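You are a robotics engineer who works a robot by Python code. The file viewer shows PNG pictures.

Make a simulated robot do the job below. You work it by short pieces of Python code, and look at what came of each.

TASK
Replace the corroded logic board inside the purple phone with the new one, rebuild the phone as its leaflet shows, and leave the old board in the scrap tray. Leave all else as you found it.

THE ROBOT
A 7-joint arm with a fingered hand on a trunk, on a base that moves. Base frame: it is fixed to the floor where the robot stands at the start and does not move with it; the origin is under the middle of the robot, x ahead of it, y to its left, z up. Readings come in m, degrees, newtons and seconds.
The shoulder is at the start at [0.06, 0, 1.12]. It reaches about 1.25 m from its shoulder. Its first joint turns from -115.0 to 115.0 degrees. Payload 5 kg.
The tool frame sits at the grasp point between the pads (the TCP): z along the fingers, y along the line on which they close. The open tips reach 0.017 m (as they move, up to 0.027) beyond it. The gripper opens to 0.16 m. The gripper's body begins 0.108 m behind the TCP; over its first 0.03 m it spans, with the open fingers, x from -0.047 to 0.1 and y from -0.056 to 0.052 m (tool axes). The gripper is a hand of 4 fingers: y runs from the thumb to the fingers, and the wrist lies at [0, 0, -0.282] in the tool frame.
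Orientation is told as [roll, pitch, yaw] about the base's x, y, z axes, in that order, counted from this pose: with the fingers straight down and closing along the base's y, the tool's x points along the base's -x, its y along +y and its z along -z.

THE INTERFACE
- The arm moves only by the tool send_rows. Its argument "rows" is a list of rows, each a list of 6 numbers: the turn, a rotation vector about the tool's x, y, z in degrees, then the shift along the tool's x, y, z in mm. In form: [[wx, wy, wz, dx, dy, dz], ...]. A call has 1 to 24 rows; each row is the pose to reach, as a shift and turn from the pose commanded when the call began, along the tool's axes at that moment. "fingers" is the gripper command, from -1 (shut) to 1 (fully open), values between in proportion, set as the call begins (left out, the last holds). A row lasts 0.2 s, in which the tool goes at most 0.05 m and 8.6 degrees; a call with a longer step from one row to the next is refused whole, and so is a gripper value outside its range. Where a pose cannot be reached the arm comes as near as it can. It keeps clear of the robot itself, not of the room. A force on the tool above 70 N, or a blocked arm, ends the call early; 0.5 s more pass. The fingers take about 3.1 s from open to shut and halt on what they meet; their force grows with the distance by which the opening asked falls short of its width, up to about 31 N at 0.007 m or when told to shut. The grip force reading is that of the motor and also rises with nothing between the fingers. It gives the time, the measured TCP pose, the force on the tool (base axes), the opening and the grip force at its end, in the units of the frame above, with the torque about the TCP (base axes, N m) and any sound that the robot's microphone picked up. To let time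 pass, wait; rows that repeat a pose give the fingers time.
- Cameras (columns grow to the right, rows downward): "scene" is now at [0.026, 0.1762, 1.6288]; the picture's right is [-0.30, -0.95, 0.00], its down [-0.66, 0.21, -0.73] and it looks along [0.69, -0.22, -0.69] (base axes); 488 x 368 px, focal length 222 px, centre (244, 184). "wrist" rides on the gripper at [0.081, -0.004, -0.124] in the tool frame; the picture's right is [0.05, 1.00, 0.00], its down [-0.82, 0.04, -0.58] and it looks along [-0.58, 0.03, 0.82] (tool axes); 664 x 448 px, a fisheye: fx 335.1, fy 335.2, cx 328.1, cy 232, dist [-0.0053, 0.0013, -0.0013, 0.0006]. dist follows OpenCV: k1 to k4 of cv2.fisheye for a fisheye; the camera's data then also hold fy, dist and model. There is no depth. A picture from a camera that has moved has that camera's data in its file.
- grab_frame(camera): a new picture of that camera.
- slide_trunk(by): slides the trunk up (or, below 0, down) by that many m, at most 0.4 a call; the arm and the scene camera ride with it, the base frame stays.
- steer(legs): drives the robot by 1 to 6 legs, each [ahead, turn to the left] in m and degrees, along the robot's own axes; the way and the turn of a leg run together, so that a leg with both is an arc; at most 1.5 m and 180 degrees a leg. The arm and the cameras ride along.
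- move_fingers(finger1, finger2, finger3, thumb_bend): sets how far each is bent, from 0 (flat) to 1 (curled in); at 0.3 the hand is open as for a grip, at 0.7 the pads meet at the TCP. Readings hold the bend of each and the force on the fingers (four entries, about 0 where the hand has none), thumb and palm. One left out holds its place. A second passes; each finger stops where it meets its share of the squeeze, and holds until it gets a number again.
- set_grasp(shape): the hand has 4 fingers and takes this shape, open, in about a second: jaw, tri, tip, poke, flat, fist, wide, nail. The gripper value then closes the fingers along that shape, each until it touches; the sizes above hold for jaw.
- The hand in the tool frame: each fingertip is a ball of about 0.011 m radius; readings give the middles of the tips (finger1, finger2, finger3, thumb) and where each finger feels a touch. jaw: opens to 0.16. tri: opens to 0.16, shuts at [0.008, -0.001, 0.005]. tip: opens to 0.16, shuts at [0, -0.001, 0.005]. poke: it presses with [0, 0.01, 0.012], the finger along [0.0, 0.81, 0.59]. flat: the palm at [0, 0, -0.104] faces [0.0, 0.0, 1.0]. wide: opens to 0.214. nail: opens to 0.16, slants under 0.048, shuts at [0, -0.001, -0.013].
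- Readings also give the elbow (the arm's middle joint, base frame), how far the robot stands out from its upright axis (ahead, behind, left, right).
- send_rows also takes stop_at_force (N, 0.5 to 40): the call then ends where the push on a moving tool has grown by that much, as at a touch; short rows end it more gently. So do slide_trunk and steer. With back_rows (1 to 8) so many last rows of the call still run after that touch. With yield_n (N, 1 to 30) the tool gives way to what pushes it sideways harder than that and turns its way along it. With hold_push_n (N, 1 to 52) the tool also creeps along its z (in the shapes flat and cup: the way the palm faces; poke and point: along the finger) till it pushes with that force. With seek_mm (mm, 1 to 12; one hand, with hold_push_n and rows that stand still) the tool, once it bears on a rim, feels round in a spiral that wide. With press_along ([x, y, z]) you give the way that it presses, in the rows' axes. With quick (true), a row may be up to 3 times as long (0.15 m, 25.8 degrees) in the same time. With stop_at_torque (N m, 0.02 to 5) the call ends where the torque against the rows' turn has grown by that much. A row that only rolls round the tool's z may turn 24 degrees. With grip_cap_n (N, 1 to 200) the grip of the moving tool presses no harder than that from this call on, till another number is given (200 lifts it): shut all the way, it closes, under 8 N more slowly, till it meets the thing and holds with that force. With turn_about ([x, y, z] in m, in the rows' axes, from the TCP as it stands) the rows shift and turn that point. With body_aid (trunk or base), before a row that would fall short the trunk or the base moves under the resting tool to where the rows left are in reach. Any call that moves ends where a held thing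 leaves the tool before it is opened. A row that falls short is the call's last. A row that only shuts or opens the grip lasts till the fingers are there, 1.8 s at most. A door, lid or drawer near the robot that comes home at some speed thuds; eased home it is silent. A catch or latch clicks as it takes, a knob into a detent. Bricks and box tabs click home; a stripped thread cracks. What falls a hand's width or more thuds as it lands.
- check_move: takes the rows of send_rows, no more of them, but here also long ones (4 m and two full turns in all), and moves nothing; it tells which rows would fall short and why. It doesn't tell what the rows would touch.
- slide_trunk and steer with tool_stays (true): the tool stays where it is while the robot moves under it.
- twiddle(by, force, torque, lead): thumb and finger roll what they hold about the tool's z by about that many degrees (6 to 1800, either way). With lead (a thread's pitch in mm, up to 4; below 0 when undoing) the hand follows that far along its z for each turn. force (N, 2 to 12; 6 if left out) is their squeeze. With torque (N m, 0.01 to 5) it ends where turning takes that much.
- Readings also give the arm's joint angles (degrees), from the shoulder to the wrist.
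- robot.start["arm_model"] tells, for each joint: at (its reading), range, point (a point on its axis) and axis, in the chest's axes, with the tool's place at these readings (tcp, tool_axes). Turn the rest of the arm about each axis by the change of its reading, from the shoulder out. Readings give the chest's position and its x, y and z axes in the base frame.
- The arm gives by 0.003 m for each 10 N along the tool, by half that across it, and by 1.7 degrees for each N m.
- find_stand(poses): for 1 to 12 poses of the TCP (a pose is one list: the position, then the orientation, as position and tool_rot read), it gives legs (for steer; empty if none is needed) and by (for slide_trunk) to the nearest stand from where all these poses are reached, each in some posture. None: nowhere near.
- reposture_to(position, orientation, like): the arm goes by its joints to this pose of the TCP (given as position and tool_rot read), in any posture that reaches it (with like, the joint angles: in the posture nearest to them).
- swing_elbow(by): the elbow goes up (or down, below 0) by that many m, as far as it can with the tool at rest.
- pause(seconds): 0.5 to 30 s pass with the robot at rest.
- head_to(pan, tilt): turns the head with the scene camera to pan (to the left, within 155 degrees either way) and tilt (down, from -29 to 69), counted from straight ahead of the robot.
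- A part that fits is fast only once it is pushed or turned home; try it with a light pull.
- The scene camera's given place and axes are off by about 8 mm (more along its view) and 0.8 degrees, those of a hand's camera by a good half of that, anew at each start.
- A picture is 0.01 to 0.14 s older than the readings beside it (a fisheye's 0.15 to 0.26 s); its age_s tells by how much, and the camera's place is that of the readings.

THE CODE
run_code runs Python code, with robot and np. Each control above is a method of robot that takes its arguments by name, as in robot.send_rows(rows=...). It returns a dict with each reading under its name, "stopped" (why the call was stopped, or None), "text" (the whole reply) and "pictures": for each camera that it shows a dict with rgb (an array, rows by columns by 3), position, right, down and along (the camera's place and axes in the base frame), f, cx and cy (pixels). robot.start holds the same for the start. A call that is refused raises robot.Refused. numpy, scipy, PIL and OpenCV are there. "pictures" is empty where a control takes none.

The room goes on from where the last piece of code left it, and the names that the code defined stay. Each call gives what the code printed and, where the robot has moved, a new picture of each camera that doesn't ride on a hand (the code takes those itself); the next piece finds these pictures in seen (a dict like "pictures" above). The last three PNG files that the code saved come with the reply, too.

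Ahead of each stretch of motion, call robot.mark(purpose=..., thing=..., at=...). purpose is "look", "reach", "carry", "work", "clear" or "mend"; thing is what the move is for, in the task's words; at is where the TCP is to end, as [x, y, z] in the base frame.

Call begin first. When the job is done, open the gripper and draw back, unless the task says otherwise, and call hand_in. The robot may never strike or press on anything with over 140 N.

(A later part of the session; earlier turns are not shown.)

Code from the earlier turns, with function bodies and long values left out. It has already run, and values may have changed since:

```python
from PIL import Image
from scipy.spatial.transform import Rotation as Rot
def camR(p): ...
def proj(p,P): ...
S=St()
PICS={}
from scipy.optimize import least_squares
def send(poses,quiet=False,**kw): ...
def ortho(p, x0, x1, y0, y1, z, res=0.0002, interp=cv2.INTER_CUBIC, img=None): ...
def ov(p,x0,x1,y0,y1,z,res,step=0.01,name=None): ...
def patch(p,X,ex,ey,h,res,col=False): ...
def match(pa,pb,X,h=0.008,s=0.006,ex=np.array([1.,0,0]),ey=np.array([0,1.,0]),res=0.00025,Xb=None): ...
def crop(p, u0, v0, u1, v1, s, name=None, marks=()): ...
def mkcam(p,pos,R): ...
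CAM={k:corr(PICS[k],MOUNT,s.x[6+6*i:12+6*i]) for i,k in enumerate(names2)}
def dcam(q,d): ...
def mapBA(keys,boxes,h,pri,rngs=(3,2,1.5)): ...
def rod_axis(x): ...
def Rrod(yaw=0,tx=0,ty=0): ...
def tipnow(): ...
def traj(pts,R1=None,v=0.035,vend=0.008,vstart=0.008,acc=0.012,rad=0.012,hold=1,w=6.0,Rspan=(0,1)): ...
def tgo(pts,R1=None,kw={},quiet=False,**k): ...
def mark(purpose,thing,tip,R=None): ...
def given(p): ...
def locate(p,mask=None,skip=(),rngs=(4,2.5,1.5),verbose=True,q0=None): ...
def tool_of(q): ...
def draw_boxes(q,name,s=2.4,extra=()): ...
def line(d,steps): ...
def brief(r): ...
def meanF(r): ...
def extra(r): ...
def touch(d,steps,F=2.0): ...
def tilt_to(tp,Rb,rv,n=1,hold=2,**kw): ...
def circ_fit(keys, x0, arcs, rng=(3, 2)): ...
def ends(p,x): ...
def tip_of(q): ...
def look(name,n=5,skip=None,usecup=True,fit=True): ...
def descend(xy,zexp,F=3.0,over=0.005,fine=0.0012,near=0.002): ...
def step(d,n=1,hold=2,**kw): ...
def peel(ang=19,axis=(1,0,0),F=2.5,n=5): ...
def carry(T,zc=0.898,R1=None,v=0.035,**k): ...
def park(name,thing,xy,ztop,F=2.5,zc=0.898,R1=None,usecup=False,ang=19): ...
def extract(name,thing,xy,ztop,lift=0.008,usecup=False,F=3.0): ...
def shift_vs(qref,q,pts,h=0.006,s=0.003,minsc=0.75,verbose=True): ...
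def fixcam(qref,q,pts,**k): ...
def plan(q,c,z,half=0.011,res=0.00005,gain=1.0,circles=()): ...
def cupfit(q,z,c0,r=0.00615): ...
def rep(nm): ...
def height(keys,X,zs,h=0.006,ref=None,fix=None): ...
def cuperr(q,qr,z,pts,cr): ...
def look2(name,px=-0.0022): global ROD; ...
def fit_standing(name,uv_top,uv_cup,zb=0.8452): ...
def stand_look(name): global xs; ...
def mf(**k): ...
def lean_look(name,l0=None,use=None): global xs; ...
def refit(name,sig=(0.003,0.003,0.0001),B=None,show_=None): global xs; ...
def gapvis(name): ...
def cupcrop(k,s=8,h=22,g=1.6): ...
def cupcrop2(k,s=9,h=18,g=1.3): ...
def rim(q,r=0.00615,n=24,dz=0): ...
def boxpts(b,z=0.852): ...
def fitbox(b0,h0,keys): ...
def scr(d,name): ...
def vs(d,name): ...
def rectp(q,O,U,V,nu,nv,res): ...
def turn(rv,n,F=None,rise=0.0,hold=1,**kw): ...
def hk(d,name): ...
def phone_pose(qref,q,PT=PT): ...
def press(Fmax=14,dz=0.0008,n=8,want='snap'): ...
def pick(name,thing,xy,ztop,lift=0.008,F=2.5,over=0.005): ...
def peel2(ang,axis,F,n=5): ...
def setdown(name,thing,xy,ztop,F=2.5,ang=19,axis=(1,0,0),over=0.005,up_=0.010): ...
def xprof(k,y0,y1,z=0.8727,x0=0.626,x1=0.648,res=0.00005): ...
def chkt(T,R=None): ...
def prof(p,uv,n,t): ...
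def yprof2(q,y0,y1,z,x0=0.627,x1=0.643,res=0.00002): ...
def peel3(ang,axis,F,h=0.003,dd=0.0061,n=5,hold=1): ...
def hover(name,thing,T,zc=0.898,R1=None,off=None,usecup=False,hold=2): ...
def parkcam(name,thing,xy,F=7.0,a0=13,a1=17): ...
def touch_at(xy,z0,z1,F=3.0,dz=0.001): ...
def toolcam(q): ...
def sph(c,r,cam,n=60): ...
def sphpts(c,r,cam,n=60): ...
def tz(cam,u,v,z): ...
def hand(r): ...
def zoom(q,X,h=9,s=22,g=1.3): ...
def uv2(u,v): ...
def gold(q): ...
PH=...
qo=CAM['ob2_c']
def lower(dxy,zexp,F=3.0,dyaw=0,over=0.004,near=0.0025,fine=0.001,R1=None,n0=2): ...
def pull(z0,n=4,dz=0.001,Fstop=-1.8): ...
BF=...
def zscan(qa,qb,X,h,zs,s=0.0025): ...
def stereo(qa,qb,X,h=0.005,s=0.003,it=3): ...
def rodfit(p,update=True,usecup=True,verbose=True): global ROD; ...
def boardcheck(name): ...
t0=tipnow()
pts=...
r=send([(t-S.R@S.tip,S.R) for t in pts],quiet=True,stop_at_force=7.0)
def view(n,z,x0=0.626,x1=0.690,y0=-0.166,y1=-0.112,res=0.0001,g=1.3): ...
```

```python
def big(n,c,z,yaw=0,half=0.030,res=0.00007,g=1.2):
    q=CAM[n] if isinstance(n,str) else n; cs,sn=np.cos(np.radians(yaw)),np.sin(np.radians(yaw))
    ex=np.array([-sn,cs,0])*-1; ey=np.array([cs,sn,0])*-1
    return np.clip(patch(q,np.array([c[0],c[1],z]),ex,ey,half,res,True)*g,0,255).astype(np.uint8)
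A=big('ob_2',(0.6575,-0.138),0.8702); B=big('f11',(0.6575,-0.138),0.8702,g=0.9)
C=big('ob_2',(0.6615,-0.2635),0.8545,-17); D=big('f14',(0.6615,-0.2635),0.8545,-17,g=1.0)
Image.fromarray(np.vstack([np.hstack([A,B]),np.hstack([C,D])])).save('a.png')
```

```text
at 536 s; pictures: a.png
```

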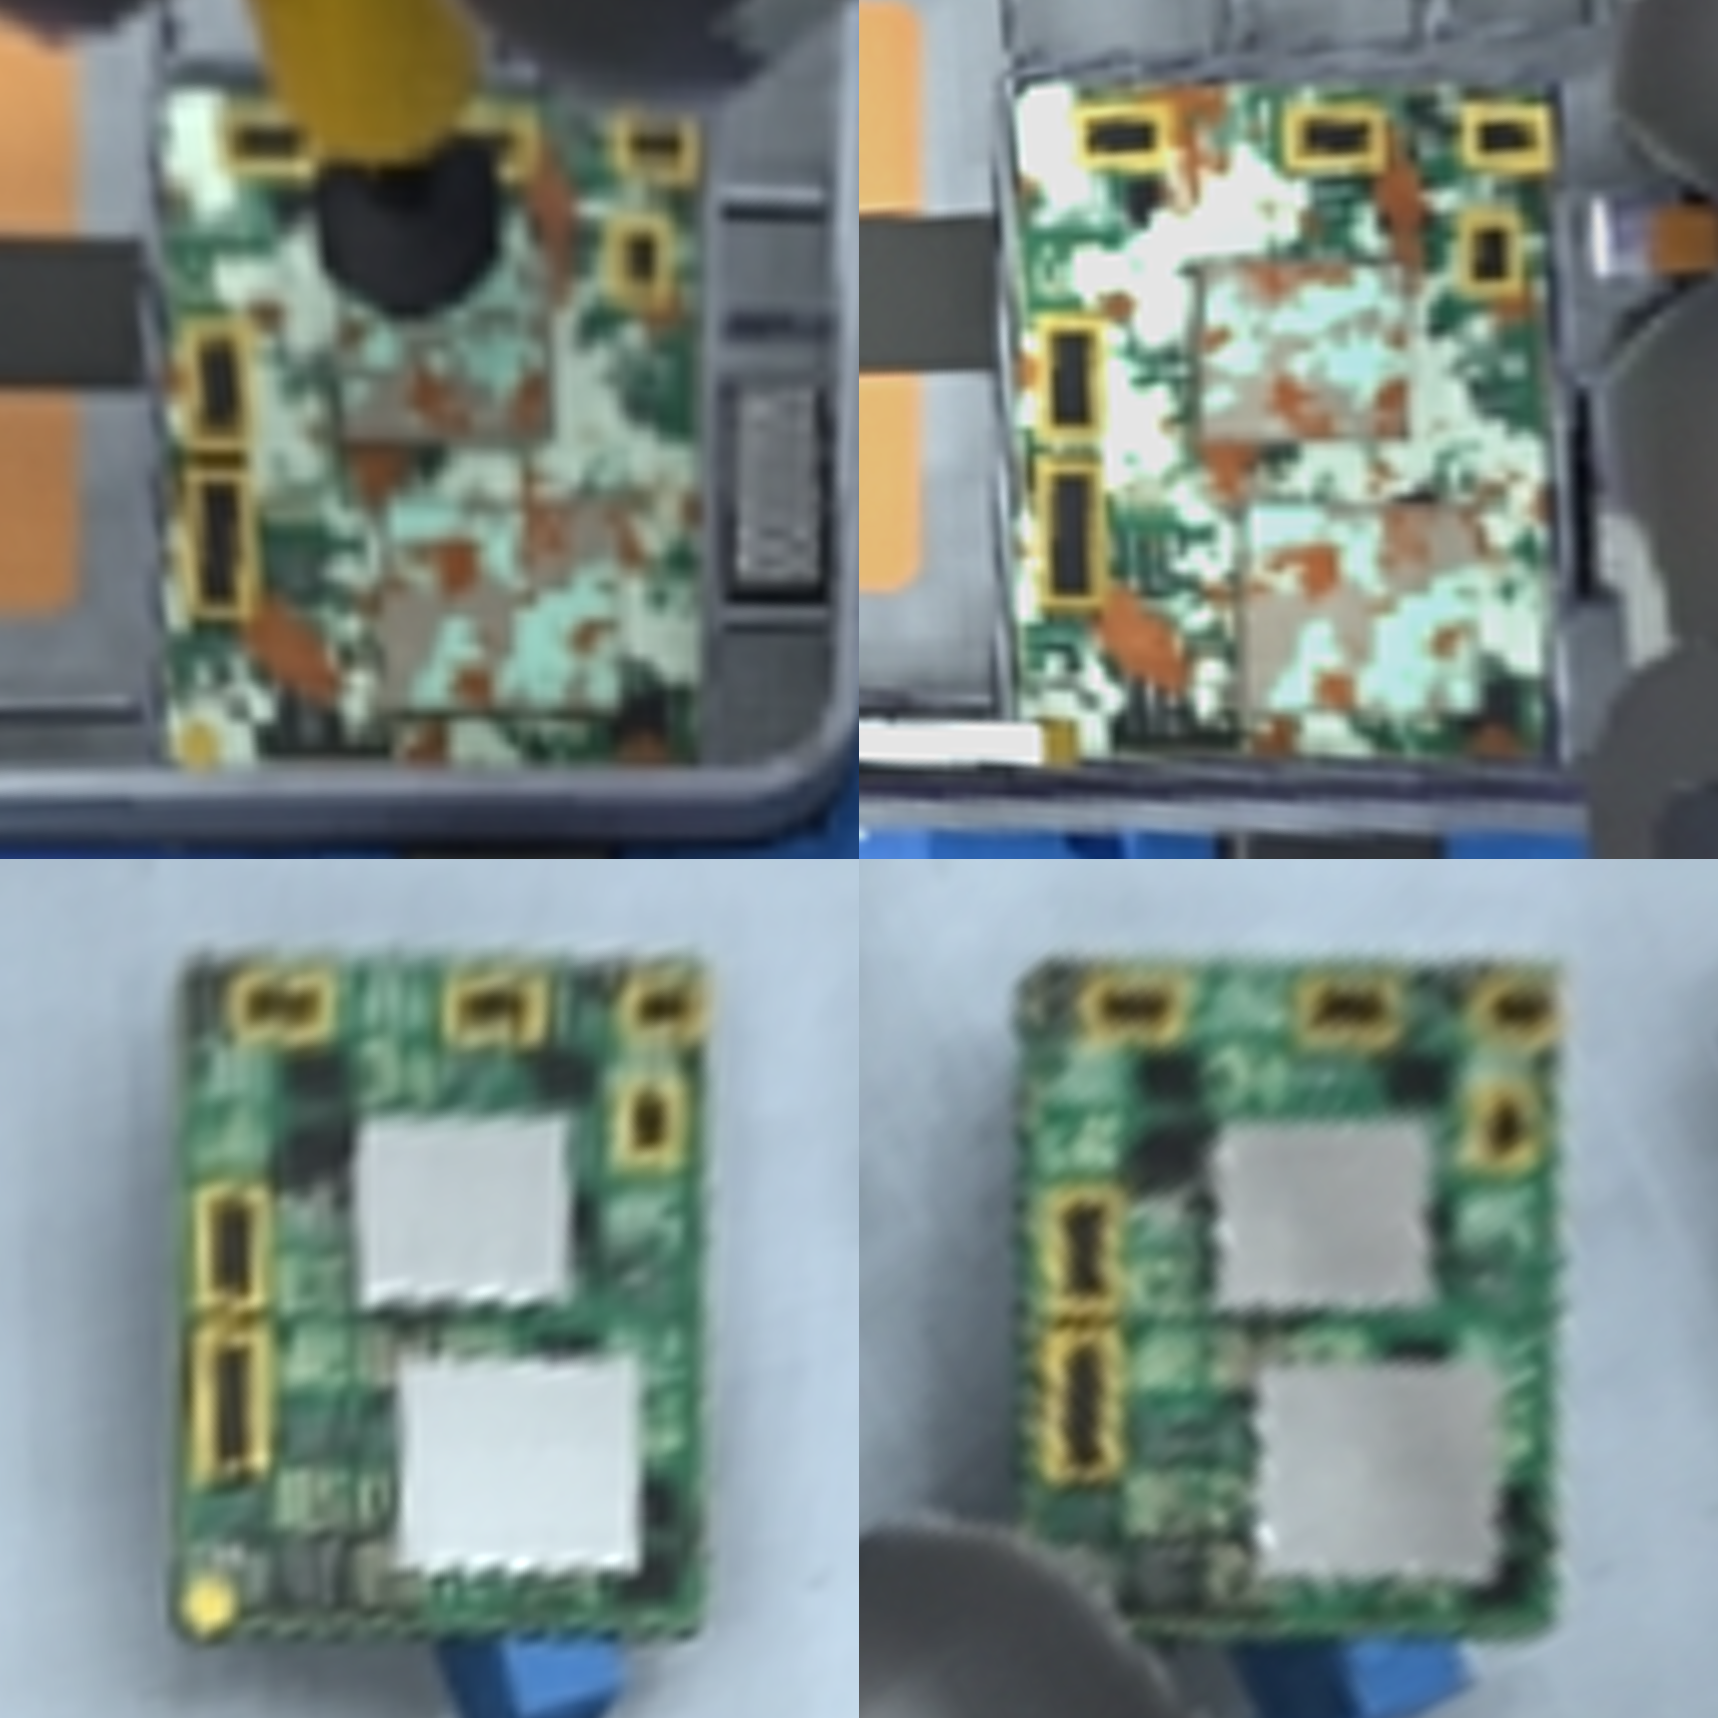

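```python
Rz=lambda a:Rot.from_euler('z',a,degrees=True).as_matrix()
def moved(q,R,c_from,c_to):
    """the camera of q as seen in a frame where the part at c_from is turned by R and put at c_to"""
    return mkcam(q,np.array(c_to)+R@(q['position']-np.array(c_from)),R@camR(q))
qt=moved(CAM['nb_c'],Rz(17),(0.6615,-0.2635,0.85495),(0.6575+0.0002,-0.138+0.0007,0.8706))
FB=[(0.6353,-0.1218,0.8700,0.002),(0.6635,-0.1235,0.870,0.003),(0.6555,-0.1235,0.870,0.003),(0.646,-0.1235,0.870,0.003),(0.668,-0.153,0.870,0.002),
    (0.6525,-0.1348,0.8706,0.002),(0.6525,-0.1513,0.8706,0.002),(0.638,-0.1348,0.8706,0.002),(0.638,-0.1513,0.8706,0.002),(0.657,-0.1465,0.8706,0.0018),(0.657,-0.1318,0.8706,0.0018),
    (0.645,-0.1348,0.8706,0.0045),(0.645,-0.1513,0.8706,0.004)]
def pose6(qt,q,F,c,d0=(0,0,0),verbose=False,s=0.002):
    c=np.array(c); x=np.r_[d0,0,0,0]*1.0
    for it in range(3):
        R=Rot.from_rotvec(x[3:]).as_matrix(); qq=moved(q,R.T,c+x[:3],c); X=[];U=[]
        for f_ in F:
            P=np.array(f_[:3]); Y,sc=match(qt,qq,P,f_[3],s,res=0.0001)
            if verbose and it==2: print('  ',np.round(P*1000,1),np.round((Y-P)[:2]*1000,2),round(float(sc),2))
            if sc>0.7: X.append(P);U.append(proj(qq,Y))
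        X=np.array(X);U=np.array(U)
        sol=least_squares(lambda y:(proj(q,c+y[:3]+(X-c)@Rot.from_rotvec(y[3:]).as_matrix().T)-U).ravel()/0.15,x,loss='cauchy',x_scale=[.001]*3+[.02]*3); x=sol.x
    return x,np.median(abs(sol.fun))*0.15,len(X)
A=big(qt,(0.6575,-0.138),0.8702); B=big('ob_3',(0.6575,-0.138),0.8702); Image.fromarray(np.hstack([A,B])).save('a.png')
for n,dz in [('nb_ph',0.008),('nb_p',0.001),('nb_pp',0.001),('nb_pull',0.005),('nb_ph2',0.0125),('nb_p2',0.001),('nb_p3',0.002)]:
    q=fixcam(qo,CAM[n],[PH[i] for i in (1,5)])
    x,e,k=pose6(qt,q,FB,(0.6575,-0.138,0.8703),(0.001 if n=='nb_ph' else 0,0,dz)); print(n,np.round(x[:3]*1000,2),np.round(np.degrees(x[3:]),2),round(e,2),k)
```

```text
nb_ph [0.46 0.17 8.24] [-0.59 -0.55  0.37] 0.03 12
nb_p [-0.65 -0.2   0.82] [-0.04 -0.66  0.02] 0.06 13
nb_pp [-0.4  -0.11  0.58] [-0.34 -0.24  0.39] 0.09 12
nb_pull [-0.79  0.46  4.93] [-0.04 -0.83 -0.08] 0.1 13
nb_ph2 [-1.02  0.81 12.34] [-0.75 -0.76 -0.06] 0.1 12
nb_p2 [-0.37 -0.04  0.41] [-0.25 -0.03 -0.01] 0.1 12
nb_p3 [-0.12  0.18  1.71] [-0.8  -2.56  0.31] 0.11 13
at 536 s; pictures: a.png
```

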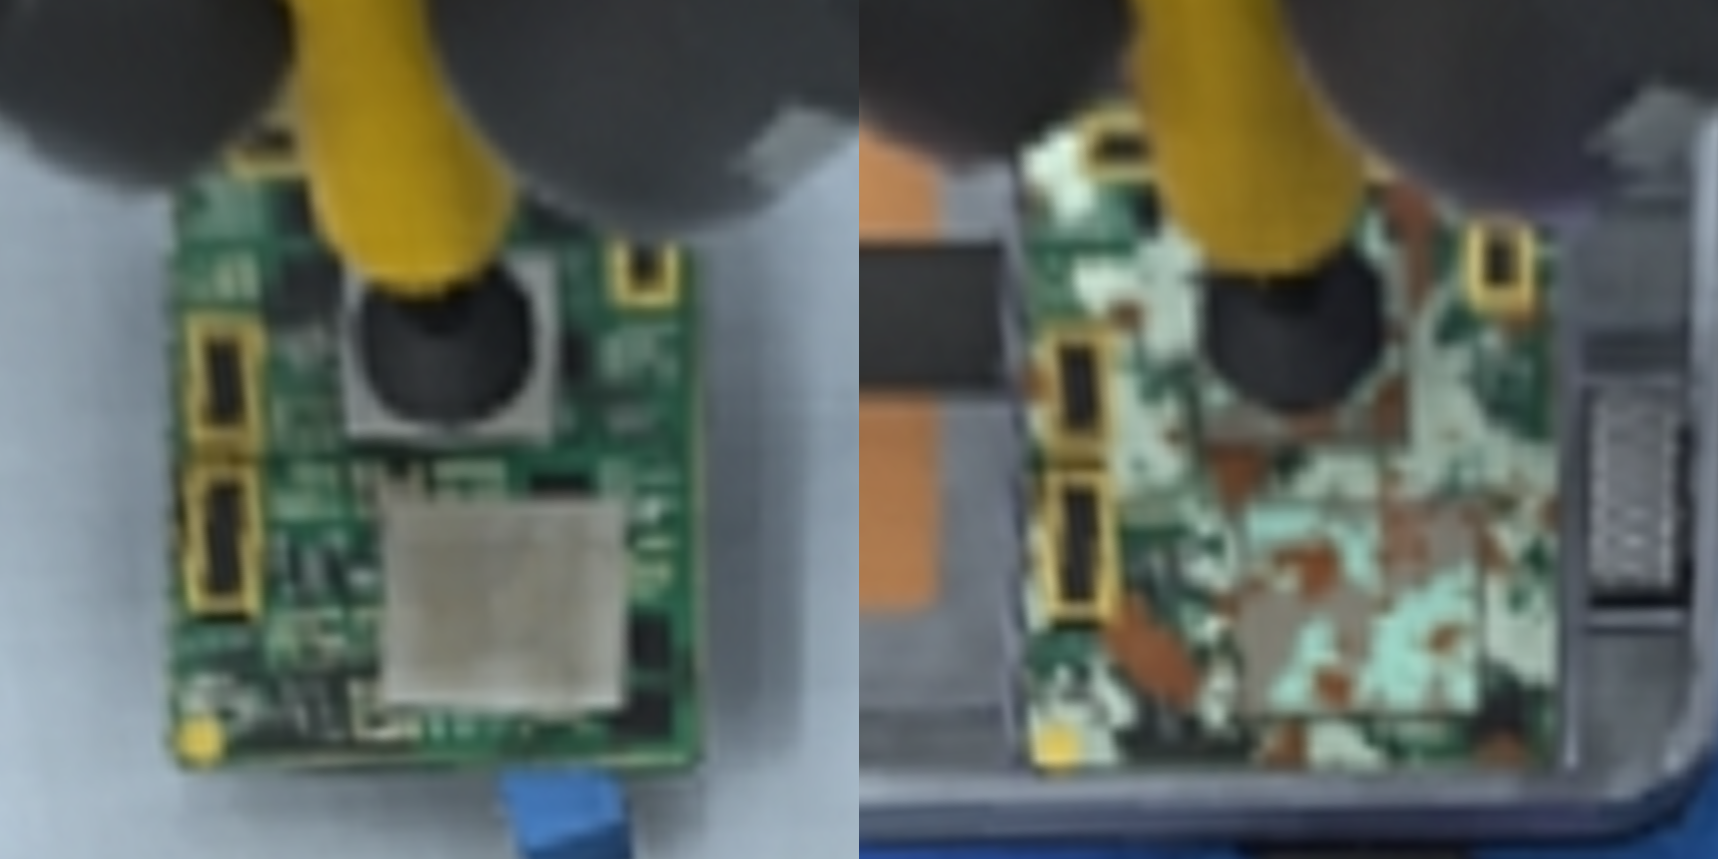

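```python
def bpose(name,dz=0.001):
    q=look(name,usecup=False); q=fixcam(qo,q,[PH[i] for i in (1,5)])
    x,e,k=pose6(qt,q,FB,(0.6575,-0.138,0.8703),(0,0,dz)); print(name,'board',np.round(x[:3]*1000,2),np.round(np.degrees(x[3:]),2),round(e,2),k); return x
t0=tipnow(); print(t0)
pts=[t0+[-0.0003,0,0.001],t0+[-0.0007,0,0.0015],t0+[-0.0007,0,0.001]]+[t0+[-0.0007,0,0.001-0.001*i] for i in range(1,8)]
r=send([(t-S.R@S.tip,S.R) for t in pts],quiet=True,stop_at_force=7.0); print(r['force'],extra(r))
if r['stopped']: S.p[:2]=(pts[-1]-S.R@S.tip)[:2]
x=bpose('nb_p4')
```

```text
[ 0.6631 -0.1363  0.8705]
[-0.1, 0.0, 1.4] ["stopped in row 9: the force on the tool changed by as much as was asked; the commanded pose now lies on the row's line, as far along as the tool got"]
rod tip [ 4.63 -0.62 38.08] pitch 6.12 roll -4.26 med 0.18 pinch x 1.10
loc n 175 med 0.196 d [ 1.07 -3.06  1.17] [ 0.02 -0.08  0.29]
nb_p4 tip [ 662.8  -139.19  871.46] lean [-0.21  0.65] off [ 0.24 -3.02  1.54] ['touch: [-, [-0.0005, 0.0073, 0.0041], -, [-0.0001, -0.0061, 0.0041]]']
nb_p4 board [-0.46 -0.09  0.15] [ 0.07 -0.19  0.25] 0.08 12
at 539 s; pictures: scene
```

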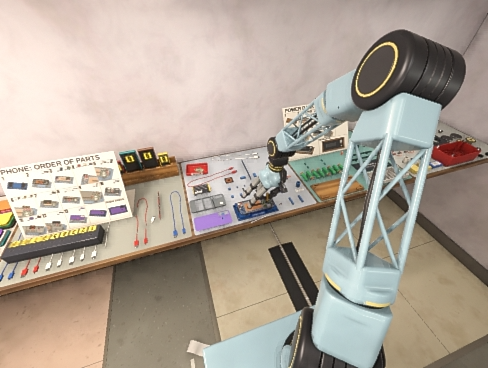

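```python
print(tipnow())
mark('work','new logic board',[0.663,-0.139,0.8706])
def push(F,n=6,**kw):
    d=S.R.T@np.array([0,0,-1.]); p0=S.p.copy()
    r=send([(S.p.copy(),S.R)]*n,quiet=True,hold_push_n=F,press_along=[float(a) for a in d],**kw)
    S.p[:2]=p0[:2]
    print('push: tip',np.round(tipnow()*1000,1),'F',r['force'],'Tq',r['ft_torque'],'w',r['width'],extra(r)); return r
r=push(18,7)
x=bpose('nb_p5')
```

```text
[ 0.6626 -0.1362  0.8699]
push: tip [ 662.6 -136.2  868.4] F [-0.5, 0.2, 17.8] Tq [0.0, -0.03, -0.03] w 0.0105 []
rod tip [ 4.8  -0.49 37.27] pitch 6.58 roll -4.47 med 0.20 pinch x 1.09
loc n 180 med 0.185 d [ 0.54 -2.51  1.48] [ 0.12 -0.03  0.25]
nb_p5 tip [ 663.24 -139.43  871.01] lean [-0.5  0.4] off [ 0.93 -3.32  1.79] ['touch: [-, [-0.0005, 0.0061, 0.0042], -, [0.0, -0.0058, 0.004]]']
nb_p5 board [-0.35 -0.27  0.15] [-0.15  0.21  0.09] 0.06 13
at 540 s; pictures: scene
```

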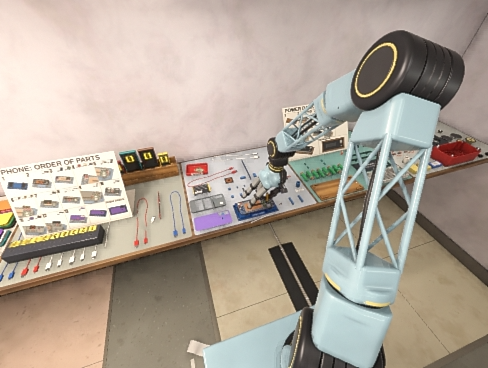

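```python
r=step([0,0,0.006],2,2)
for i in range(3):
    if meanF(r)[2]<-1.8: break
    r=step([0,0,0.001],1,2)
x=bpose('nb_p6',0.002)
```

```text
tip [ 662.3 -136.1  875.2] F [0.26 0.02 3.22] Tq [0.01, -0.01, 0.04] grip 31.5 []
tip [ 662.3 -136.1  876.2] F [-0.24  0.6   0.6 ] Tq [0.0, 0.04, 0.03] grip 31.1 []
tip [ 662.3 -136.1  877.2] F [-0.34  0.39 -0.22] Tq [0.01, -0.01, 0.01] grip 31.1 []
tip [ 662.3 -136.1  878.2] F [0.   0.13 0.35] Tq [0.01, 0.03, 0.02] grip 30.8 []
rod tip [ 4.32 -0.75 38.09] pitch 5.59 roll -4.68 med 0.19 pinch x 1.10
loc n 162 med 0.184 d [ 0.73 -2.53  1.69] [ 0.07 -0.02  0.18]
nb_p6 tip [ 662.99 -138.9   873.  ] lean [0.29 0.15] off [ 0.12 -2.6  -4.42] ['touch: [-, [-0.0005, 0.0069, 0.0052], -, [0.0011, -0.0058, 0.0041]]']
nb_p6 board [-0.86 -0.17  2.49] [-0.02  0.49  0.43] 0.09 13
at 543 s; pictures: scene
```

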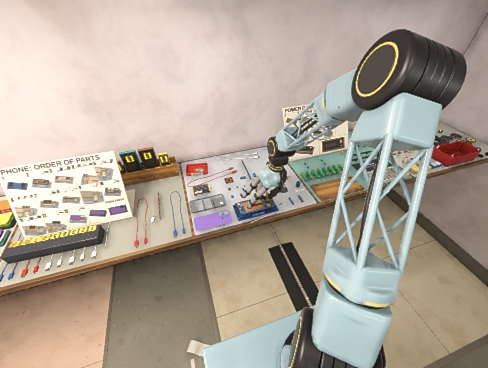

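```python
def lg(a,b):
    for i in range(a,b):
        l=S.log[i]; d=l[2]; t=d['text']
        print(i,d.get('clock'),np.round(np.array(d['position'])*1000,1),np.round(d['tool_rot']),d['force'],d['width'],[e[7:] for e in t.split('\n') if e.startswith('heard')],'STOP' if d['stopped'] else '',l[1])
lg(86,106); print(); lg(178,197); print(); lg(291,303)
print([k for k in CAM][:110])
```

```text
86 149.8 [ 663.6 -129.6  913.1] [ 2. -0. -0.] [-0.8, 0.4, 0.4] 0.0109 []  {}
87 150.9 [ 664.6 -130.6  910.2] [ 2. -1. -0.] [-0.3, -0.7, 5.1] 0.0109 []  {}
88 151.6 [ 664.8 -130.2  910.3] [ 2. -0. -0.] [-0.3, 0.1, 5.0] 0.0107 []  {}
89 152.3 [ 665.7 -128.1  909.7] [ 2. -1. -0.] [0.8, -1.4, 5.5] 0.0107 []  {}
90 153.0 [ 664.2 -128.7  908.3] [ 2. -1. -0.] [1.7, -1.4, 5.7] 0.0106 []  {}
91 153.7 [ 665.2 -126.8  909.3] [ 2. -1. -0.] [-0.4, -3.7, 4.1] 0.0104 []  {}
92 154.4 [ 664.4 -125.9  909.6] [ 2. -1. -0.] [0.5, -4.4, 5.7] 0.0104 []  {}
93 155.7 [ 665.7 -129.9  910.2] [ 2. -1. -0.] [-0.4, 1.7, 5.7] 0.0104 []  {}
94 156.9 [ 663.4 -133.5  909.6] [ 7. -1. -0.] [0.0, 1.5, 5.6] 0.0105 []  {}
95 157.7 [ 664.7 -133.7  909.1] [ 7. -1. -0.] [0.8, 1.0, 15.1] 0.0112 []  {}
96 158.6 [ 666.6 -133.3  908.3] [ 7. -1. -0.] [-0.7, 0.0, 21.4] 0.0124 ['pop']  {}
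97 159.9 [ 665.9 -132.5  909.8] [ 7. -0. -0.] [0.3, -1.1, -0.2] 0.0118 ['snap']  {}
98 160.6 [ 665.  -132.3  911.5] [ 7. -0. -0.] [-0.6, 0.2, -0.3] 0.0118 []  {}
99 161.3 [ 665.  -132.3  911.4] [ 7. -0. -0.] [0.2, -0.8, 0.1] 0.0118 []  {}
100 162.9 [678.5 -94.  910.9] [ 6. -1. -0.] [-0.1, 0.0, 0.0] 0.0118 []  {}
101 164.7 [677.1 -94.8 907.4] [ 6. -1. -0.] [-0.1, 0.2, 0.4] 0.0115 [] STOP {'stop_at_force': 1.5}
102 165.9 [676.3 -99.2 907.1] [ 6. -1. -0.] [0.2, 2.2, 1.1] 0.0115 []  {}
103 166.6 [676.5 -99.2 906.7] [ 6. -1. -0.] [-0.7, 2.9, 5.8] 0.0115 []  {}
104 167.3 [676.3 -99.2 906.6] [ 6. -1. -0.] [-1.1, 2.7, 7.1] 0.0116 []  {}
105 168.2 [675.8 -99.4 907.5] [ 6. -1. -0.] [0.4, 2.6, -0.8] 0.0115 []  {}

178 266.1 [716.1 -87.2 896.3] [ -2.  -0. -48.] [1.6, 0.8, -2.1] 0.0089 []  {}
179 266.8 [716.3 -88.  897.8] [ -2.  -0. -48.] [0.5, 0.1, -3.7] 0.0089 []  {}
180 267.5 [716.4 -87.9 898.3] [ -2.  -0. -48.] [-0.5, 0.1, -3.5] 0.0088 []  {}
181 268.2 [715.9 -87.3 898.6] [ -2.  -0. -48.] [0.5, 0.3, -6.1] 0.0088 []  {}
182 268.9 [715.9 -88.  902.6] [ -1.  -0. -48.] [1.3, -0.2, -1.0] 0.0088 ['pop']  {}
183 269.6 [714.9 -87.1 899.2] [ -1.  -0. -48.] [1.6, -0.2, 0.8] 0.0089 []  {}
184 270.9 [724.6 -87.1 905.1] [ -1.  -0. -48.] [0.3, -0.2, -0.2] 0.0088 []  {}
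185 273.4 [ 669.8 -107.5  914.9] [ 6. -6. -1.] [-0.1, -0.7, -0.3] 0.0088 []  {}
186 275.3 [ 668.9 -106.5  907.8] [ 6. -6. -1.] [-0.1, 0.0, 0.9] 0.0089 ['snap'] STOP {'stop_at_force': 3.0}
187 276.1 [ 668.6 -106.4  907.8] [ 6. -6. -0.] [-0.2, -0.1, 3.4] 0.0089 []  {}
188 276.6 [ 668.7 -106.5  907.7] [ 6. -6. -0.] [0.5, 0.0, 5.6] 0.0086 []  {}
189 277.1 [ 668.7 -106.5  907.7] [ 6. -6. -0.] [-0.3, 0.1, 6.1] 0.0086 []  {}
190 277.8 [ 669.3 -108.1  907.6] [ 6. -6. -0.] [0.2, 0.3, 6.8] 0.0087 []  {}
191 278.3 [ 669.1 -107.9  907.4] [ 6. -6. -0.] [0.7, -0.1, 9.6] 0.0087 []  {}
192 278.8 [ 669.5 -108.   907.2] [ 6. -6. -0.] [-0.1, 0.6, 12.8] 0.0087 []  {}
193 279.3 [ 669.6 -108.4  907.2] [ 6. -6. -0.] [0.3, 2.0, 12.4] 0.0087 []  {}
194 279.8 [ 669.2 -108.1  907.1] [ 6. -6. -0.] [0.5, 0.7, 15.9] 0.0087 []  {}
195 282.1 [ 667.7 -107.6  917.7] [ 6. -6. -0.] [0.1, -0.2, 0.5] 0.0084 ['pop']  {}
196 284.8 [760.1 104.3 895.5] [ 6. -6. -0.] [0.5, -0.4, 0.6] 0.0084 []  {}

291 448.9 [ 672.2 -158.4  868. ] [ -0.   0. -90.] [0.7, -0.3, 0.4] 0.005 [] STOP {'stop_at_force': 2.5}
292 449.5 [ 671.9 -158.6  865.6] [ -0.   0. -90.] [-0.4, 1.8, 3.6] 0.0046 []  {}
293 451.6 [ 672.4 -158.7  865.5] [ -0.   0. -90.] [-0.5, 2.0, 4.4] 0.0008 ['pop']  {'fingers': -1, 'grip_cap_n': 7}
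294 453.7 [ 673.4 -157.9  881.7] [ -0.   0. -90.] [-0.1, -0.3, -0.1] 0.0 ['snap']  {}
295 455.0 [ 673.3 -158.3  871.4] [ -0.   0. -90.] [-0.3, 0.3, -0.5] 0.004 []  {'fingers': -0.945}
296 456.1 [ 672.4 -159.   865.6] [ -0.   0. -90.] [-0.9, 0.3, 4.3] 0.0045 []  {}
297 458.0 [ 672.6 -159.1  865.6] [ -0.   0. -90.] [-1.6, 0.3, 3.9] 0.0 []  {'fingers': -1, 'grip_cap_n': 7}
298 458.9 [ 672.7 -159.   866.1] [ -0.   0. -90.] [0.6, -0.3, 1.4] 0.0 ['pop']  {}
299 460.3 [ 672.8 -158.9  866. ] [ -0.   0. -90.] [0.6, 0.1, 1.6] 0.0046 ['snap']  {'fingers': -0.95}
300 462.0 [ 672.6 -158.9  866. ] [ -0.   0. -90.] [0.4, -0.3, 1.4] 0.0002 []  {'fingers': -1, 'grip_cap_n': 6}
301 463.5 [ 672.7 -159.2  867. ] [ -0.   0. -90.] [-0.1, 0.9, -0.5] 0.0002 ['pop']  {}
302 465.2 [ 674.5 -157.9  882.7] [ -0.   0. -90.] [-0.1, 0.2, -0.4] 0.0002 []  {}
['w0', 'leaf1', 'leaf2', 'leaf3', 'm1', 'm2', 'm3', 'l1', 'l2', 'l6', 'c1', 'c2', 'c3', 'c4', 'c5', 'c6', 't6', 'c7', 'c8', 'l4', 'l5', 'l7', 'd1', 'lens_c', 'lens_o', 'lens_h', 'lens_p', 'lens_r', 'lens_r1', 'coil_h', 'coil_c0', 'g1', 'coil_c', 'coil_o', 'coil_p', 'coil_r', 'sens_h', 'sens_h2', 'sens_c', 'sens_o', 'sens_p', 'sens_r', 'x1', 'x2', 'x3', 'x4', 'x5', 'x6', 'x7', 'x8', 's1', 's2', 's3', 's4', 's5', 's6', 's7', 's8', 'y0', 'y1', 'y2', 'y3', 'y4', 'y5', 'z0', 'z1', 'z2', 'z3', 'h1', 'h2', 'h3', 'h4', 'k0', 'k1', 'k2', 'k3', 'k4', 'k5', 'k6', 'k7', 'k8', 'p0', 'p1', 'p3', 'u0', 'u1', 'u2', 'u3', 'u4', 'u5', 'st_a', 'st_b', 'st_b2', 'st_c', 'st_d', 'st_e', 'st_f', 'st_g', 'st_h', 'st_i', 'st_j', 'st_k', 'st_l', 'st_m', 'st_n', 'rg1', 'rg2', 'w1', 'w2', 'w3']
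at 543 s; pictures: none, as the robot has not moved
```

```python
def rebase(off=(0,0,0.0015)):
    d=S.off[2]-off[2]; S.p=S.p+[0,0,d]; S.off=S.off-[0,0,d]
rebase()
mark('work','new logic board',[0.663,-0.139,0.8706])
r=lower((0.0001,0.0),0.8708,F=3.0,near=0.001,n0=1)
x=bpose('nb_p7')
if x[2]<0.0011 and abs(np.degrees(x[3:5])).max()<1.0:
    mark('clear','new logic board',[0.663,-0.139,0.882])
    peel2(19,(1,0,0),4.0); r=step([0,0,0.010],3,1)
    x=bpose('nb_r')
    q=CAM['nb_r']; crop(q,270,210,410,340,6,'a.png')
```

```text
lower: stopped in row 4:  of 6 tip [ 663.  -136.3  869.3] F [-0.2, -0.3, 0.9] 31.2 []
rod tip [ 4.37 -0.74 38.05] pitch 5.68 roll -4.69 med 0.22 pinch x 1.10
loc n 166 med 0.188 d [ 0.09 -1.97  2.63] [ 0.04 -0.09  0.17]
nb_p7 tip [ 663.12 -138.62  871.61] lean [0.21 0.17] off [ 0.2  -2.32  2.24] ['touch: [-, [0.0, 0.0068, 0.0059], -, [0.0004, -0.0055, 0.0039]]']
nb_p7 board [-0.44  0.27  0.6 ] [0.38 0.21 0.58] 0.08 13
peel: tip [ 662.8 -137.   872.5] F [-0.8, -0.5, 4.9] Tq [0.03, -0.02, -0.01] grip 30.7 ['heard: snap']
tip [ 662.8 -137.   882.5] F [-0.9  -0.1   0.52] Tq [-0.02, -0.02, 0.01] grip 30.6 []
rod tip [ 4.61 -0.98 38.07] pitch 6.09 roll -5.57 med 0.18 pinch x 1.10
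loc n 172 med 0.179 d [ 0.45 -0.97 -2.02] [-0.    0.01  0.11]
nb_r tip [ 663.73 -138.15  878.59] lean [-0.17 17.99] off [ 1.11 -0.97 -3.75] ['touch: [-, [0.0006, 0.0072, 0.0046], -, [-0.0002, -0.0062, 0.0036]]']
nb_r board [-0.61 -0.32  0.6 ] [-0.64 -0.19  0.19] 0.12 12
at 547 s; pictures: scene, a.png
```

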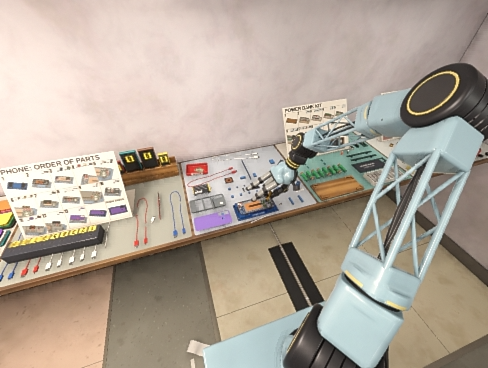

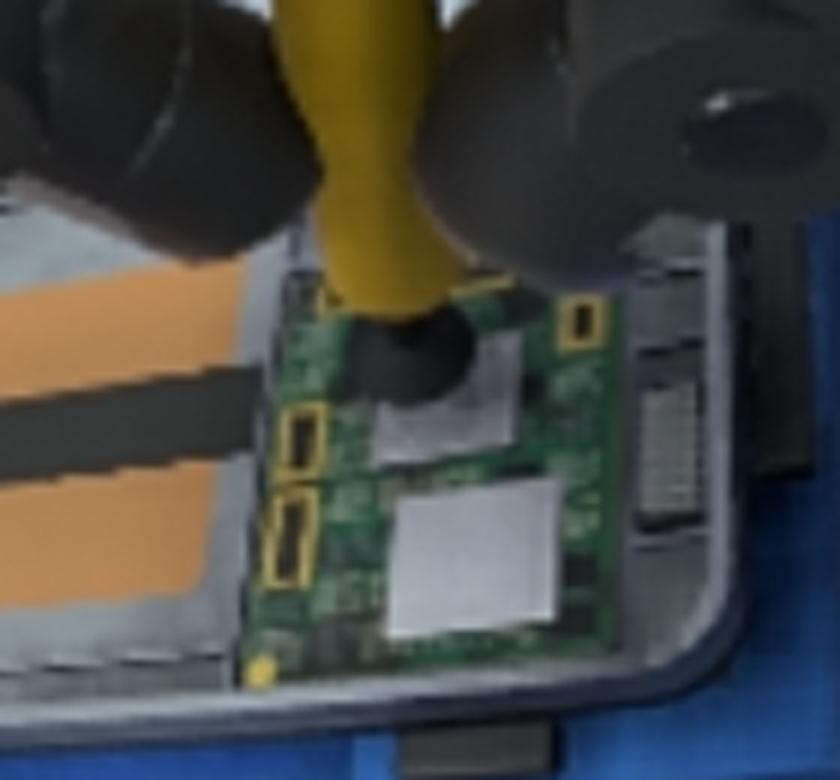

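```python
lg(262,292); print(); lg(302,322)
print([k for k in CAM][110:])
Image.fromarray(np.vstack([np.hstack([crop(CAM[n],260,190,400,310,4) for n in ['f2','f10','f11']]),np.hstack([crop(CAM[n],260,190,400,310,4) for n in ['f12','f13','f14']])])).save('a.png')
```

```text
262 395.8 [ 692.4 -154.4  907.4] [ 5. -5. -0.] [-0.1, -0.5, 1.7] 0.0083 [] STOP {'stop_at_force': 3.0}
263 396.5 [ 692.  -154.3  907.1] [ 5. -5. -0.] [-0.4, 0.1, 5.2] 0.0083 []  {}
264 397.6 [ 693.3 -154.9  908.5] [ 5. -5. -0.] [0.8, -0.6, -0.2] 0.0083 []  {}
265 399.3 [ 692.7 -154.2  905.6] [ 5. -5. -0.] [0.0, 0.1, 1.4] 0.0083 [] STOP {'stop_at_force': 3.0}
266 400.2 [ 691.5 -154.7  908.3] [ 5. -5. -0.] [-0.4, 0.2, 0.1] 0.0083 []  {}
267 402.0 [ 691.6 -156.5  906. ] [ 5. -5. -0.] [0.1, -0.7, 1.8] 0.0083 []  {'stop_at_force': 3.0}
268 402.9 [ 692.  -156.7  907.4] [ 5. -5. -0.] [-0.7, 0.2, -1.2] 0.0083 []  {}
269 405.0 [ 692.1 -153.5  906.4] [ 5. -5. -0.] [0.5, -1.6, 4.2] 0.0083 []  {}
270 406.7 [ 691.5 -154.3  913.7] [ 5. -5. -0.] [0.2, 0.3, 0.7] 0.0083 []  {}
271 409.2 [ 742.6 -348.5  908.1] [ 6. -6. -0.] [1.0, -0.4, 0.0] 0.0083 []  {}
272 410.6 [ 742.  -351.2  900.9] [ 6. -6. -0.] [0.7, -0.1, 1.1] 0.0083 [] STOP {'stop_at_force': 2.5}
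273 412.7 [ 740.  -350.3  888.4] [ 6. -5. -0.] [0.7, -0.4, 0.2] 0.0083 []  {'stop_at_force': 3.5}
274 415.5 [ 741.1 -349.7  934.8] [ 6. -6. -0.] [0.0, -0.4, 0.0] 0.0238 []  {'fingers': -0.7}
275 419.3 [ 693.  -152.   905.7] [-0.  0. -0.] [-0.9, -0.6, -0.1] 0.0234 []  {'fingers': -0.76}
276 420.9 [ 691.6 -151.6  879.8] [-0.  0. -0.] [-1.3, 0.0, 0.1] 0.0096 []  {'fingers': -0.88}
277 423.5 [ 693.6 -152.8  868.6] [-0.  0. -0.] [-0.2, -0.1, 2.0] 0.0096 [] STOP {'stop_at_force': 2.5}
278 425.4 [ 693.8 -151.6  868.2] [ 0.  0. -0.] [-0.1, 2.6, 3.1] 0.0002 ['pop']  {'fingers': -1, 'grip_cap_n': 14, 'hold_push_n': 2.5}
279 426.3 [ 693.1 -151.9  874.5] [ 0.  0. -0.] [-0.1, 0.8, 0.5] 0.0002 []  {}
280 427.4 [ 693.2 -152.8  876.3] [-0.  0. -0.] [0.3, -0.3, 0.1] 0.0105 []  {'fingers': -0.86}
281 428.6 [ 693.2 -152.8  876.3] [-0.  0. -0.] [0.3, -0.3, 0.3] 0.0046 []  {'fingers': -0.94}
282 429.3 [ 693.3 -153.8  874.4] [-0.  0. -0.] [-0.3, 0.1, 0.0] 0.0076 []  {'fingers': -0.895}
283 431.8 [ 693.3 -153.8  868. ] [-0.  0.  0.] [0.0, -0.4, 0.9] 0.0082 [] STOP {'stop_at_force': 2.5}
284 433.6 [ 694.2 -154.3  868.1] [ 0.  0. -0.] [-0.5, 1.6, 5.0] 0.0023 []  {'fingers': -1, 'grip_cap_n': 6}
285 435.3 [ 693.8 -152.   884.2] [-0.  0. -0.] [-0.3, -0.6, 0.2] 0.0014 []  {}
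286 437.4 [ 747.9 -248.   856.7] [ 6.  0. -5.] [-0.3, 0.2, -0.1] 0.0006 []  {}
287 438.9 [ 749.1 -247.1  850.6] [ 6.  0. -5.] [-0.3, -0.8, 1.2] 0.0002 [] STOP {'stop_at_force': 1.5}
288 441.5 [ 747.6 -248.7  865.4] [ 6.  0. -5.] [-0.3, 0.3, 0.2] 0.0097 []  {'fingers': -0.88}
289 445.4 [ 669.4 -159.7  880.5] [ -0.   0. -90.] [-0.4, 0.8, -0.8] 0.0049 []  {'fingers': -0.945}
290 446.9 [ 673.6 -159.6  871. ] [ -0.   0. -90.] [-0.1, 0.6, -0.2] 0.0049 []  {'stop_at_force': 2}
291 448.9 [ 672.2 -158.4  868. ] [ -0.   0. -90.] [0.7, -0.3, 0.4] 0.005 [] STOP {'stop_at_force': 2.5}

302 465.2 [ 674.5 -157.9  882.7] [ -0.   0. -90.] [-0.1, 0.2, -0.4] 0.0002 []  {}
303 467.1 [ 658.6 -210.5  849.4] [  7.   0. -75.] [0.5, -0.2, 0.2] 0.0002 []  {}
304 468.7 [ 657.9 -209.8  841.7] [  8.  -0. -75.] [0.2, 0.4, 0.7] 0.0002 []  {'stop_at_force': 2.5}
305 471.6 [ 658.1 -210.6  857.4] [  8.  -0. -75.] [0.4, 0.1, -0.4] 0.0115 []  {'fingers': -0.86}
306 474.0 [631.6 -75.9 871.3] [ -0.   0. -90.] [-0.2, 0.7, 0.4] 0.0115 []  {}
307 475.5 [632.9 -75.9 864.7] [ -0.   0. -90.] [0.5, 0.0, 0.9] 0.0115 []  {'stop_at_force': 1.5}
308 476.2 [631.  -75.1 866.2] [ -0.   0. -90.] [0.5, -0.2, -0.6] 0.0118 []  {}
309 477.5 [629.6 -75.1 867.5] [ -0.   0. -90.] [0.4, -0.5, 0.1] 0.0117 []  {}
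310 478.8 [630.  -76.1 864.8] [ -0.   0. -90.] [0.3, 1.0, 0.1] 0.0117 []  {}
311 480.3 [627.1 -75.4 868.3] [ -0.   0. -90.] [0.1, 0.0, -0.1] 0.0104 ['pop']  {}
312 482.9 [ 716.2 -111.3  920.3] [ -0.   0. -90.] [-0.1, 0.0, -0.3] 0.011 []  {}
313 487.7 [ 741.3 -349.4  919.1] [ 5. -5. -0.] [-0.4, -0.3, 0.2] 0.0322 []  {'fingers': -0.6, 'grip_cap_n': 200}
314 489.4 [ 740.9 -351.8  880.8] [ 5. -5. -0.] [0.4, -0.7, -0.2] 0.0225 []  {'fingers': -0.72}
315 491.1 [ 740.7 -349.6  882.6] [ 5. -5. -0.] [0.6, -0.3, -1.5] 0.0096 []  {'fingers': -1}
316 492.6 [ 742.4 -347.8  912.6] [ 5. -5. -0.] [0.0, -0.2, -0.8] 0.0097 []  {}
317 495.4 [ 657.4 -139.7  918.4] [  7. -10.  -1.] [0.5, 0.2, -0.4] 0.0097 []  {}
318 497.2 [ 660.6 -140.2  908.5] [  7. -10.  -1.] [0.7, 0.6, 0.7] 0.0099 [] STOP {'stop_at_force': 2.5}
319 498.9 [ 661.4 -139.8  920.6] [  7. -10.  -1.] [0.7, 0.0, 0.4] 0.0099 []  {}
320 499.8 [ 662.9 -141.6  913.6] [ 6. -5. -0.] [-0.4, 0.0, -0.6] 0.0099 []  {}
321 501.6 [ 663.4 -139.7  908. ] [ 6. -5. -0.] [1.0, 0.2, 1.8] 0.0099 [] STOP {'stop_at_force': 3.0}
['w16', 'v1', 'v2', 'v3', 'v4', 'v5', 'v6', 'v7', 'v8', 'v9', 'v10', 'v11', 'v12', 'a1', 'a2', 'a3', 'a4', 'a5', 'a6', 'a7', 'a8', 'a9', 'b1', 'b2', 'b3', 'mid_o', 'mid_h', 'mid_p', 'mid_r', 'e1', 'e2', 'brk_c', 'brk_o', 'brk_p', 'brk_r', 'flex_h', 'flex_c', 'flex_o', 'flex_ph', 'flex_p', 'flex_r', 'coax_h', 'coax_c', 'coax_o', 'bat_h', 'bat_c', 'bat_o', 'bat_ph', 'bat_p', 'bat_r', 'coax_h2', 'coax2_c', 'coax2_o', 'coax3_w', 'coax3_c', 'coax3_o', 'coax4_h', 'coax4_c', 'coax4_o', 'coax5_c', 'coax6_h', 'coax6_c', 'coax6_o', 'cam1_h', 'cam1_c', 'cam1_o', 'cam1_p', 'cam1_q', 'cam1_r', 'cam2_h', 'cam2_c', 'cam2_o', 'cam2_p', 'cam2_q', 'cam2_r', 'cam3_h', 'cam3_c', 'cam3_o', 'cam3b_c', 'cam3b_o', 'cam3c_c', 'cam3d_c', 'cam3e_c', 'cam3e_o',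 'tube_h', 'tube_c', 'tube_i', 'n1', 'n2', 'n3', 'n4', 'n5', 'n6', 'n7', 'n8', 'n9', 'n10', 'n11', 'n12', 'f1', 'f2', 'f3', 'f4', 'f5', 'f6', 'f7', 'f8', 'f9', 'f10', 'f11', 'f12', 'f13', 'f14', 'k9', 'r1', 'r2', 'r3', 'ob_h', 'ob_c', 'ob_o', 'ob_2', 'ob_3', 'ob2_c', 'ob2_o', 'nb_h', 'nb_c', 'nb_o', 'nb_ph', 'nb_p', 'nb_pp', 'nb_pull', 'nb_ph2', 'nb_p2', 'nb_p3', 'nb_p4', 'nb_p5', 'nb_p6', 'nb_p7', 'nb_r']
at 547 s; pictures: a.png
```

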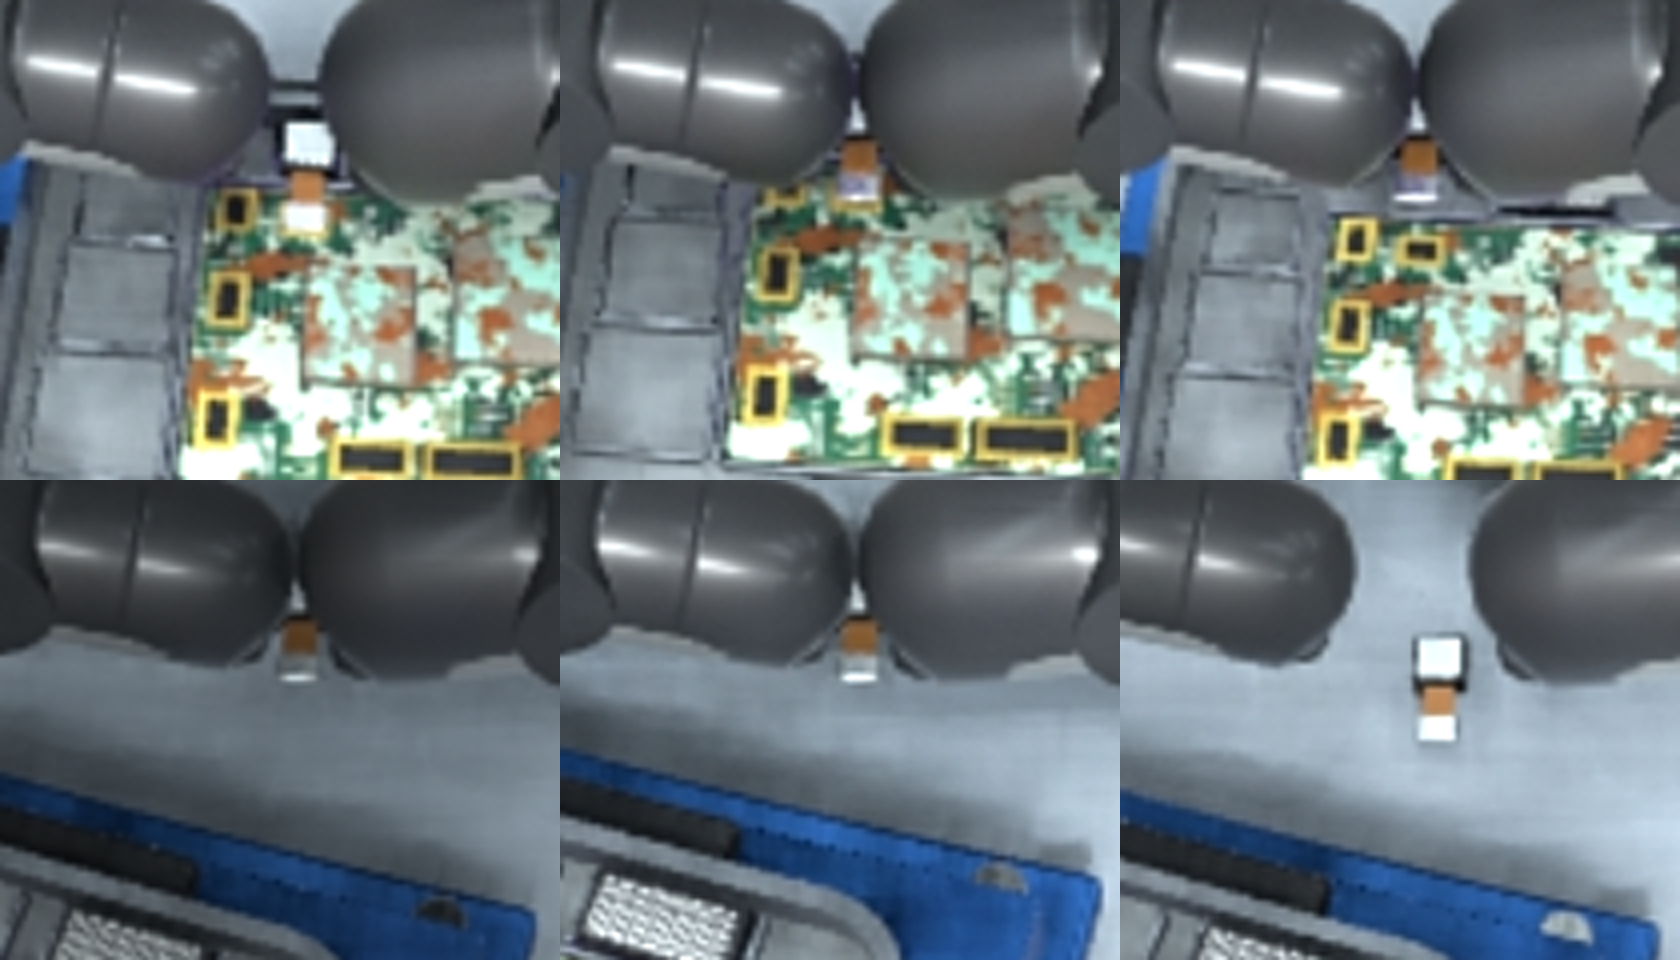

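```python
for n in ['tube_h','tube_c','tube_i']: print(n,np.round(CAM[n]['tipw']*1000,2),np.round(np.degrees(CAM[n]['axw'][:2]),2))
rebase()
R1=Rrod(0); TUBE=CAM['tube_i']['tipw'].copy(); S.off=np.array([-0.0005,-0.0005,0.0015])
T=np.array([TUBE[0],TUBE[1],0.8735])
mark('carry','suction lifter',[TUBE[0],TUBE[1],0.856],R1)
r=carry(T,0.890,R1,hold=2); print(extra(r))
q=look('tube_h2',usecup=True)
Image.fromarray(np.hstack([crop(CAM[n],290,220,390,320,5) for n in ['tube_h2','tube_h','tube_c']])).save('a.png')
```

```text
tube_h [ 742.15 -345.65  875.76] [0.48 0.36]
tube_c [ 740.75 -348.91  868.74] [ 0.19 -0.07]
tube_i [ 738.2  -347.91  856.37] [-4.81 -0.92]
[]
rod tip [ 4.5  -1.15 38.01] pitch 5.91 roll -5.71 med 0.19 pinch x 1.10
loc n 209 med 0.127 d [1.81 1.13 0.65] [-0.09 -0.15  0.15]
tube_h2 tip [ 739.23 -348.36  876.31] lean [0.36 0.07] off [ 0.43 -0.78  4.26] ['touch: [-, [-0.0009, 0.0069, 0.0049], -, [0.0001, -0.0054, 0.0037]]']
at 549 s; pictures: scene, a.png
```

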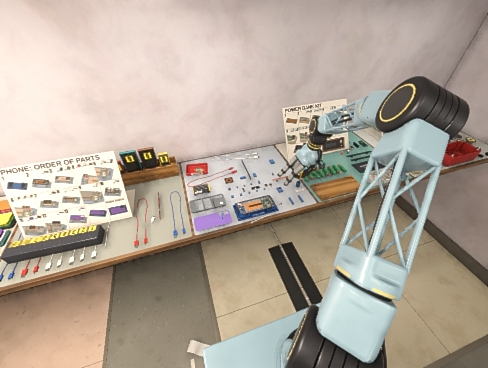

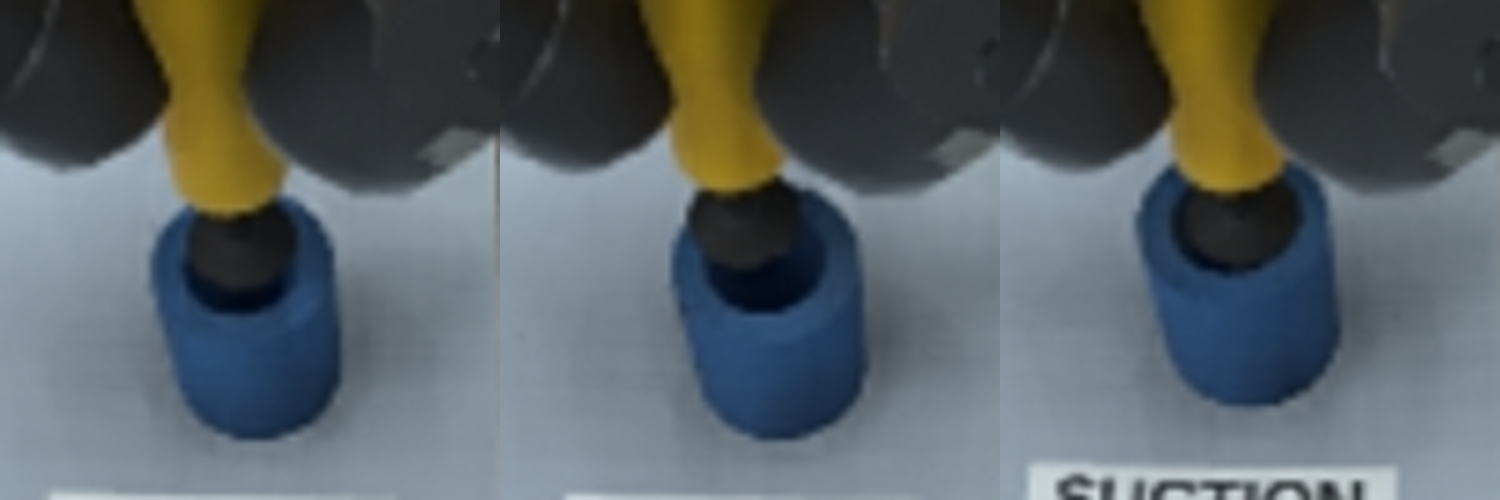

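```python
q=CAM['tube_h2']
A=plan(q,(0.7405,-0.3477),0.869,half=0.013,res=0.00004,gain=2.2,circles=[((0.7407,-0.3475),0.0069),((0.7407,-0.3475),0.0108)])
B=plan(q,(0.7405,-0.3477),q['tipw'][2],half=0.013,res=0.00004,gain=2.2,circles=[(q['tipw'][:2],0.00615)])
Image.fromarray(np.hstack([A,B])).save('a.png')
```

```text
at 549 s; pictures: a.png
```

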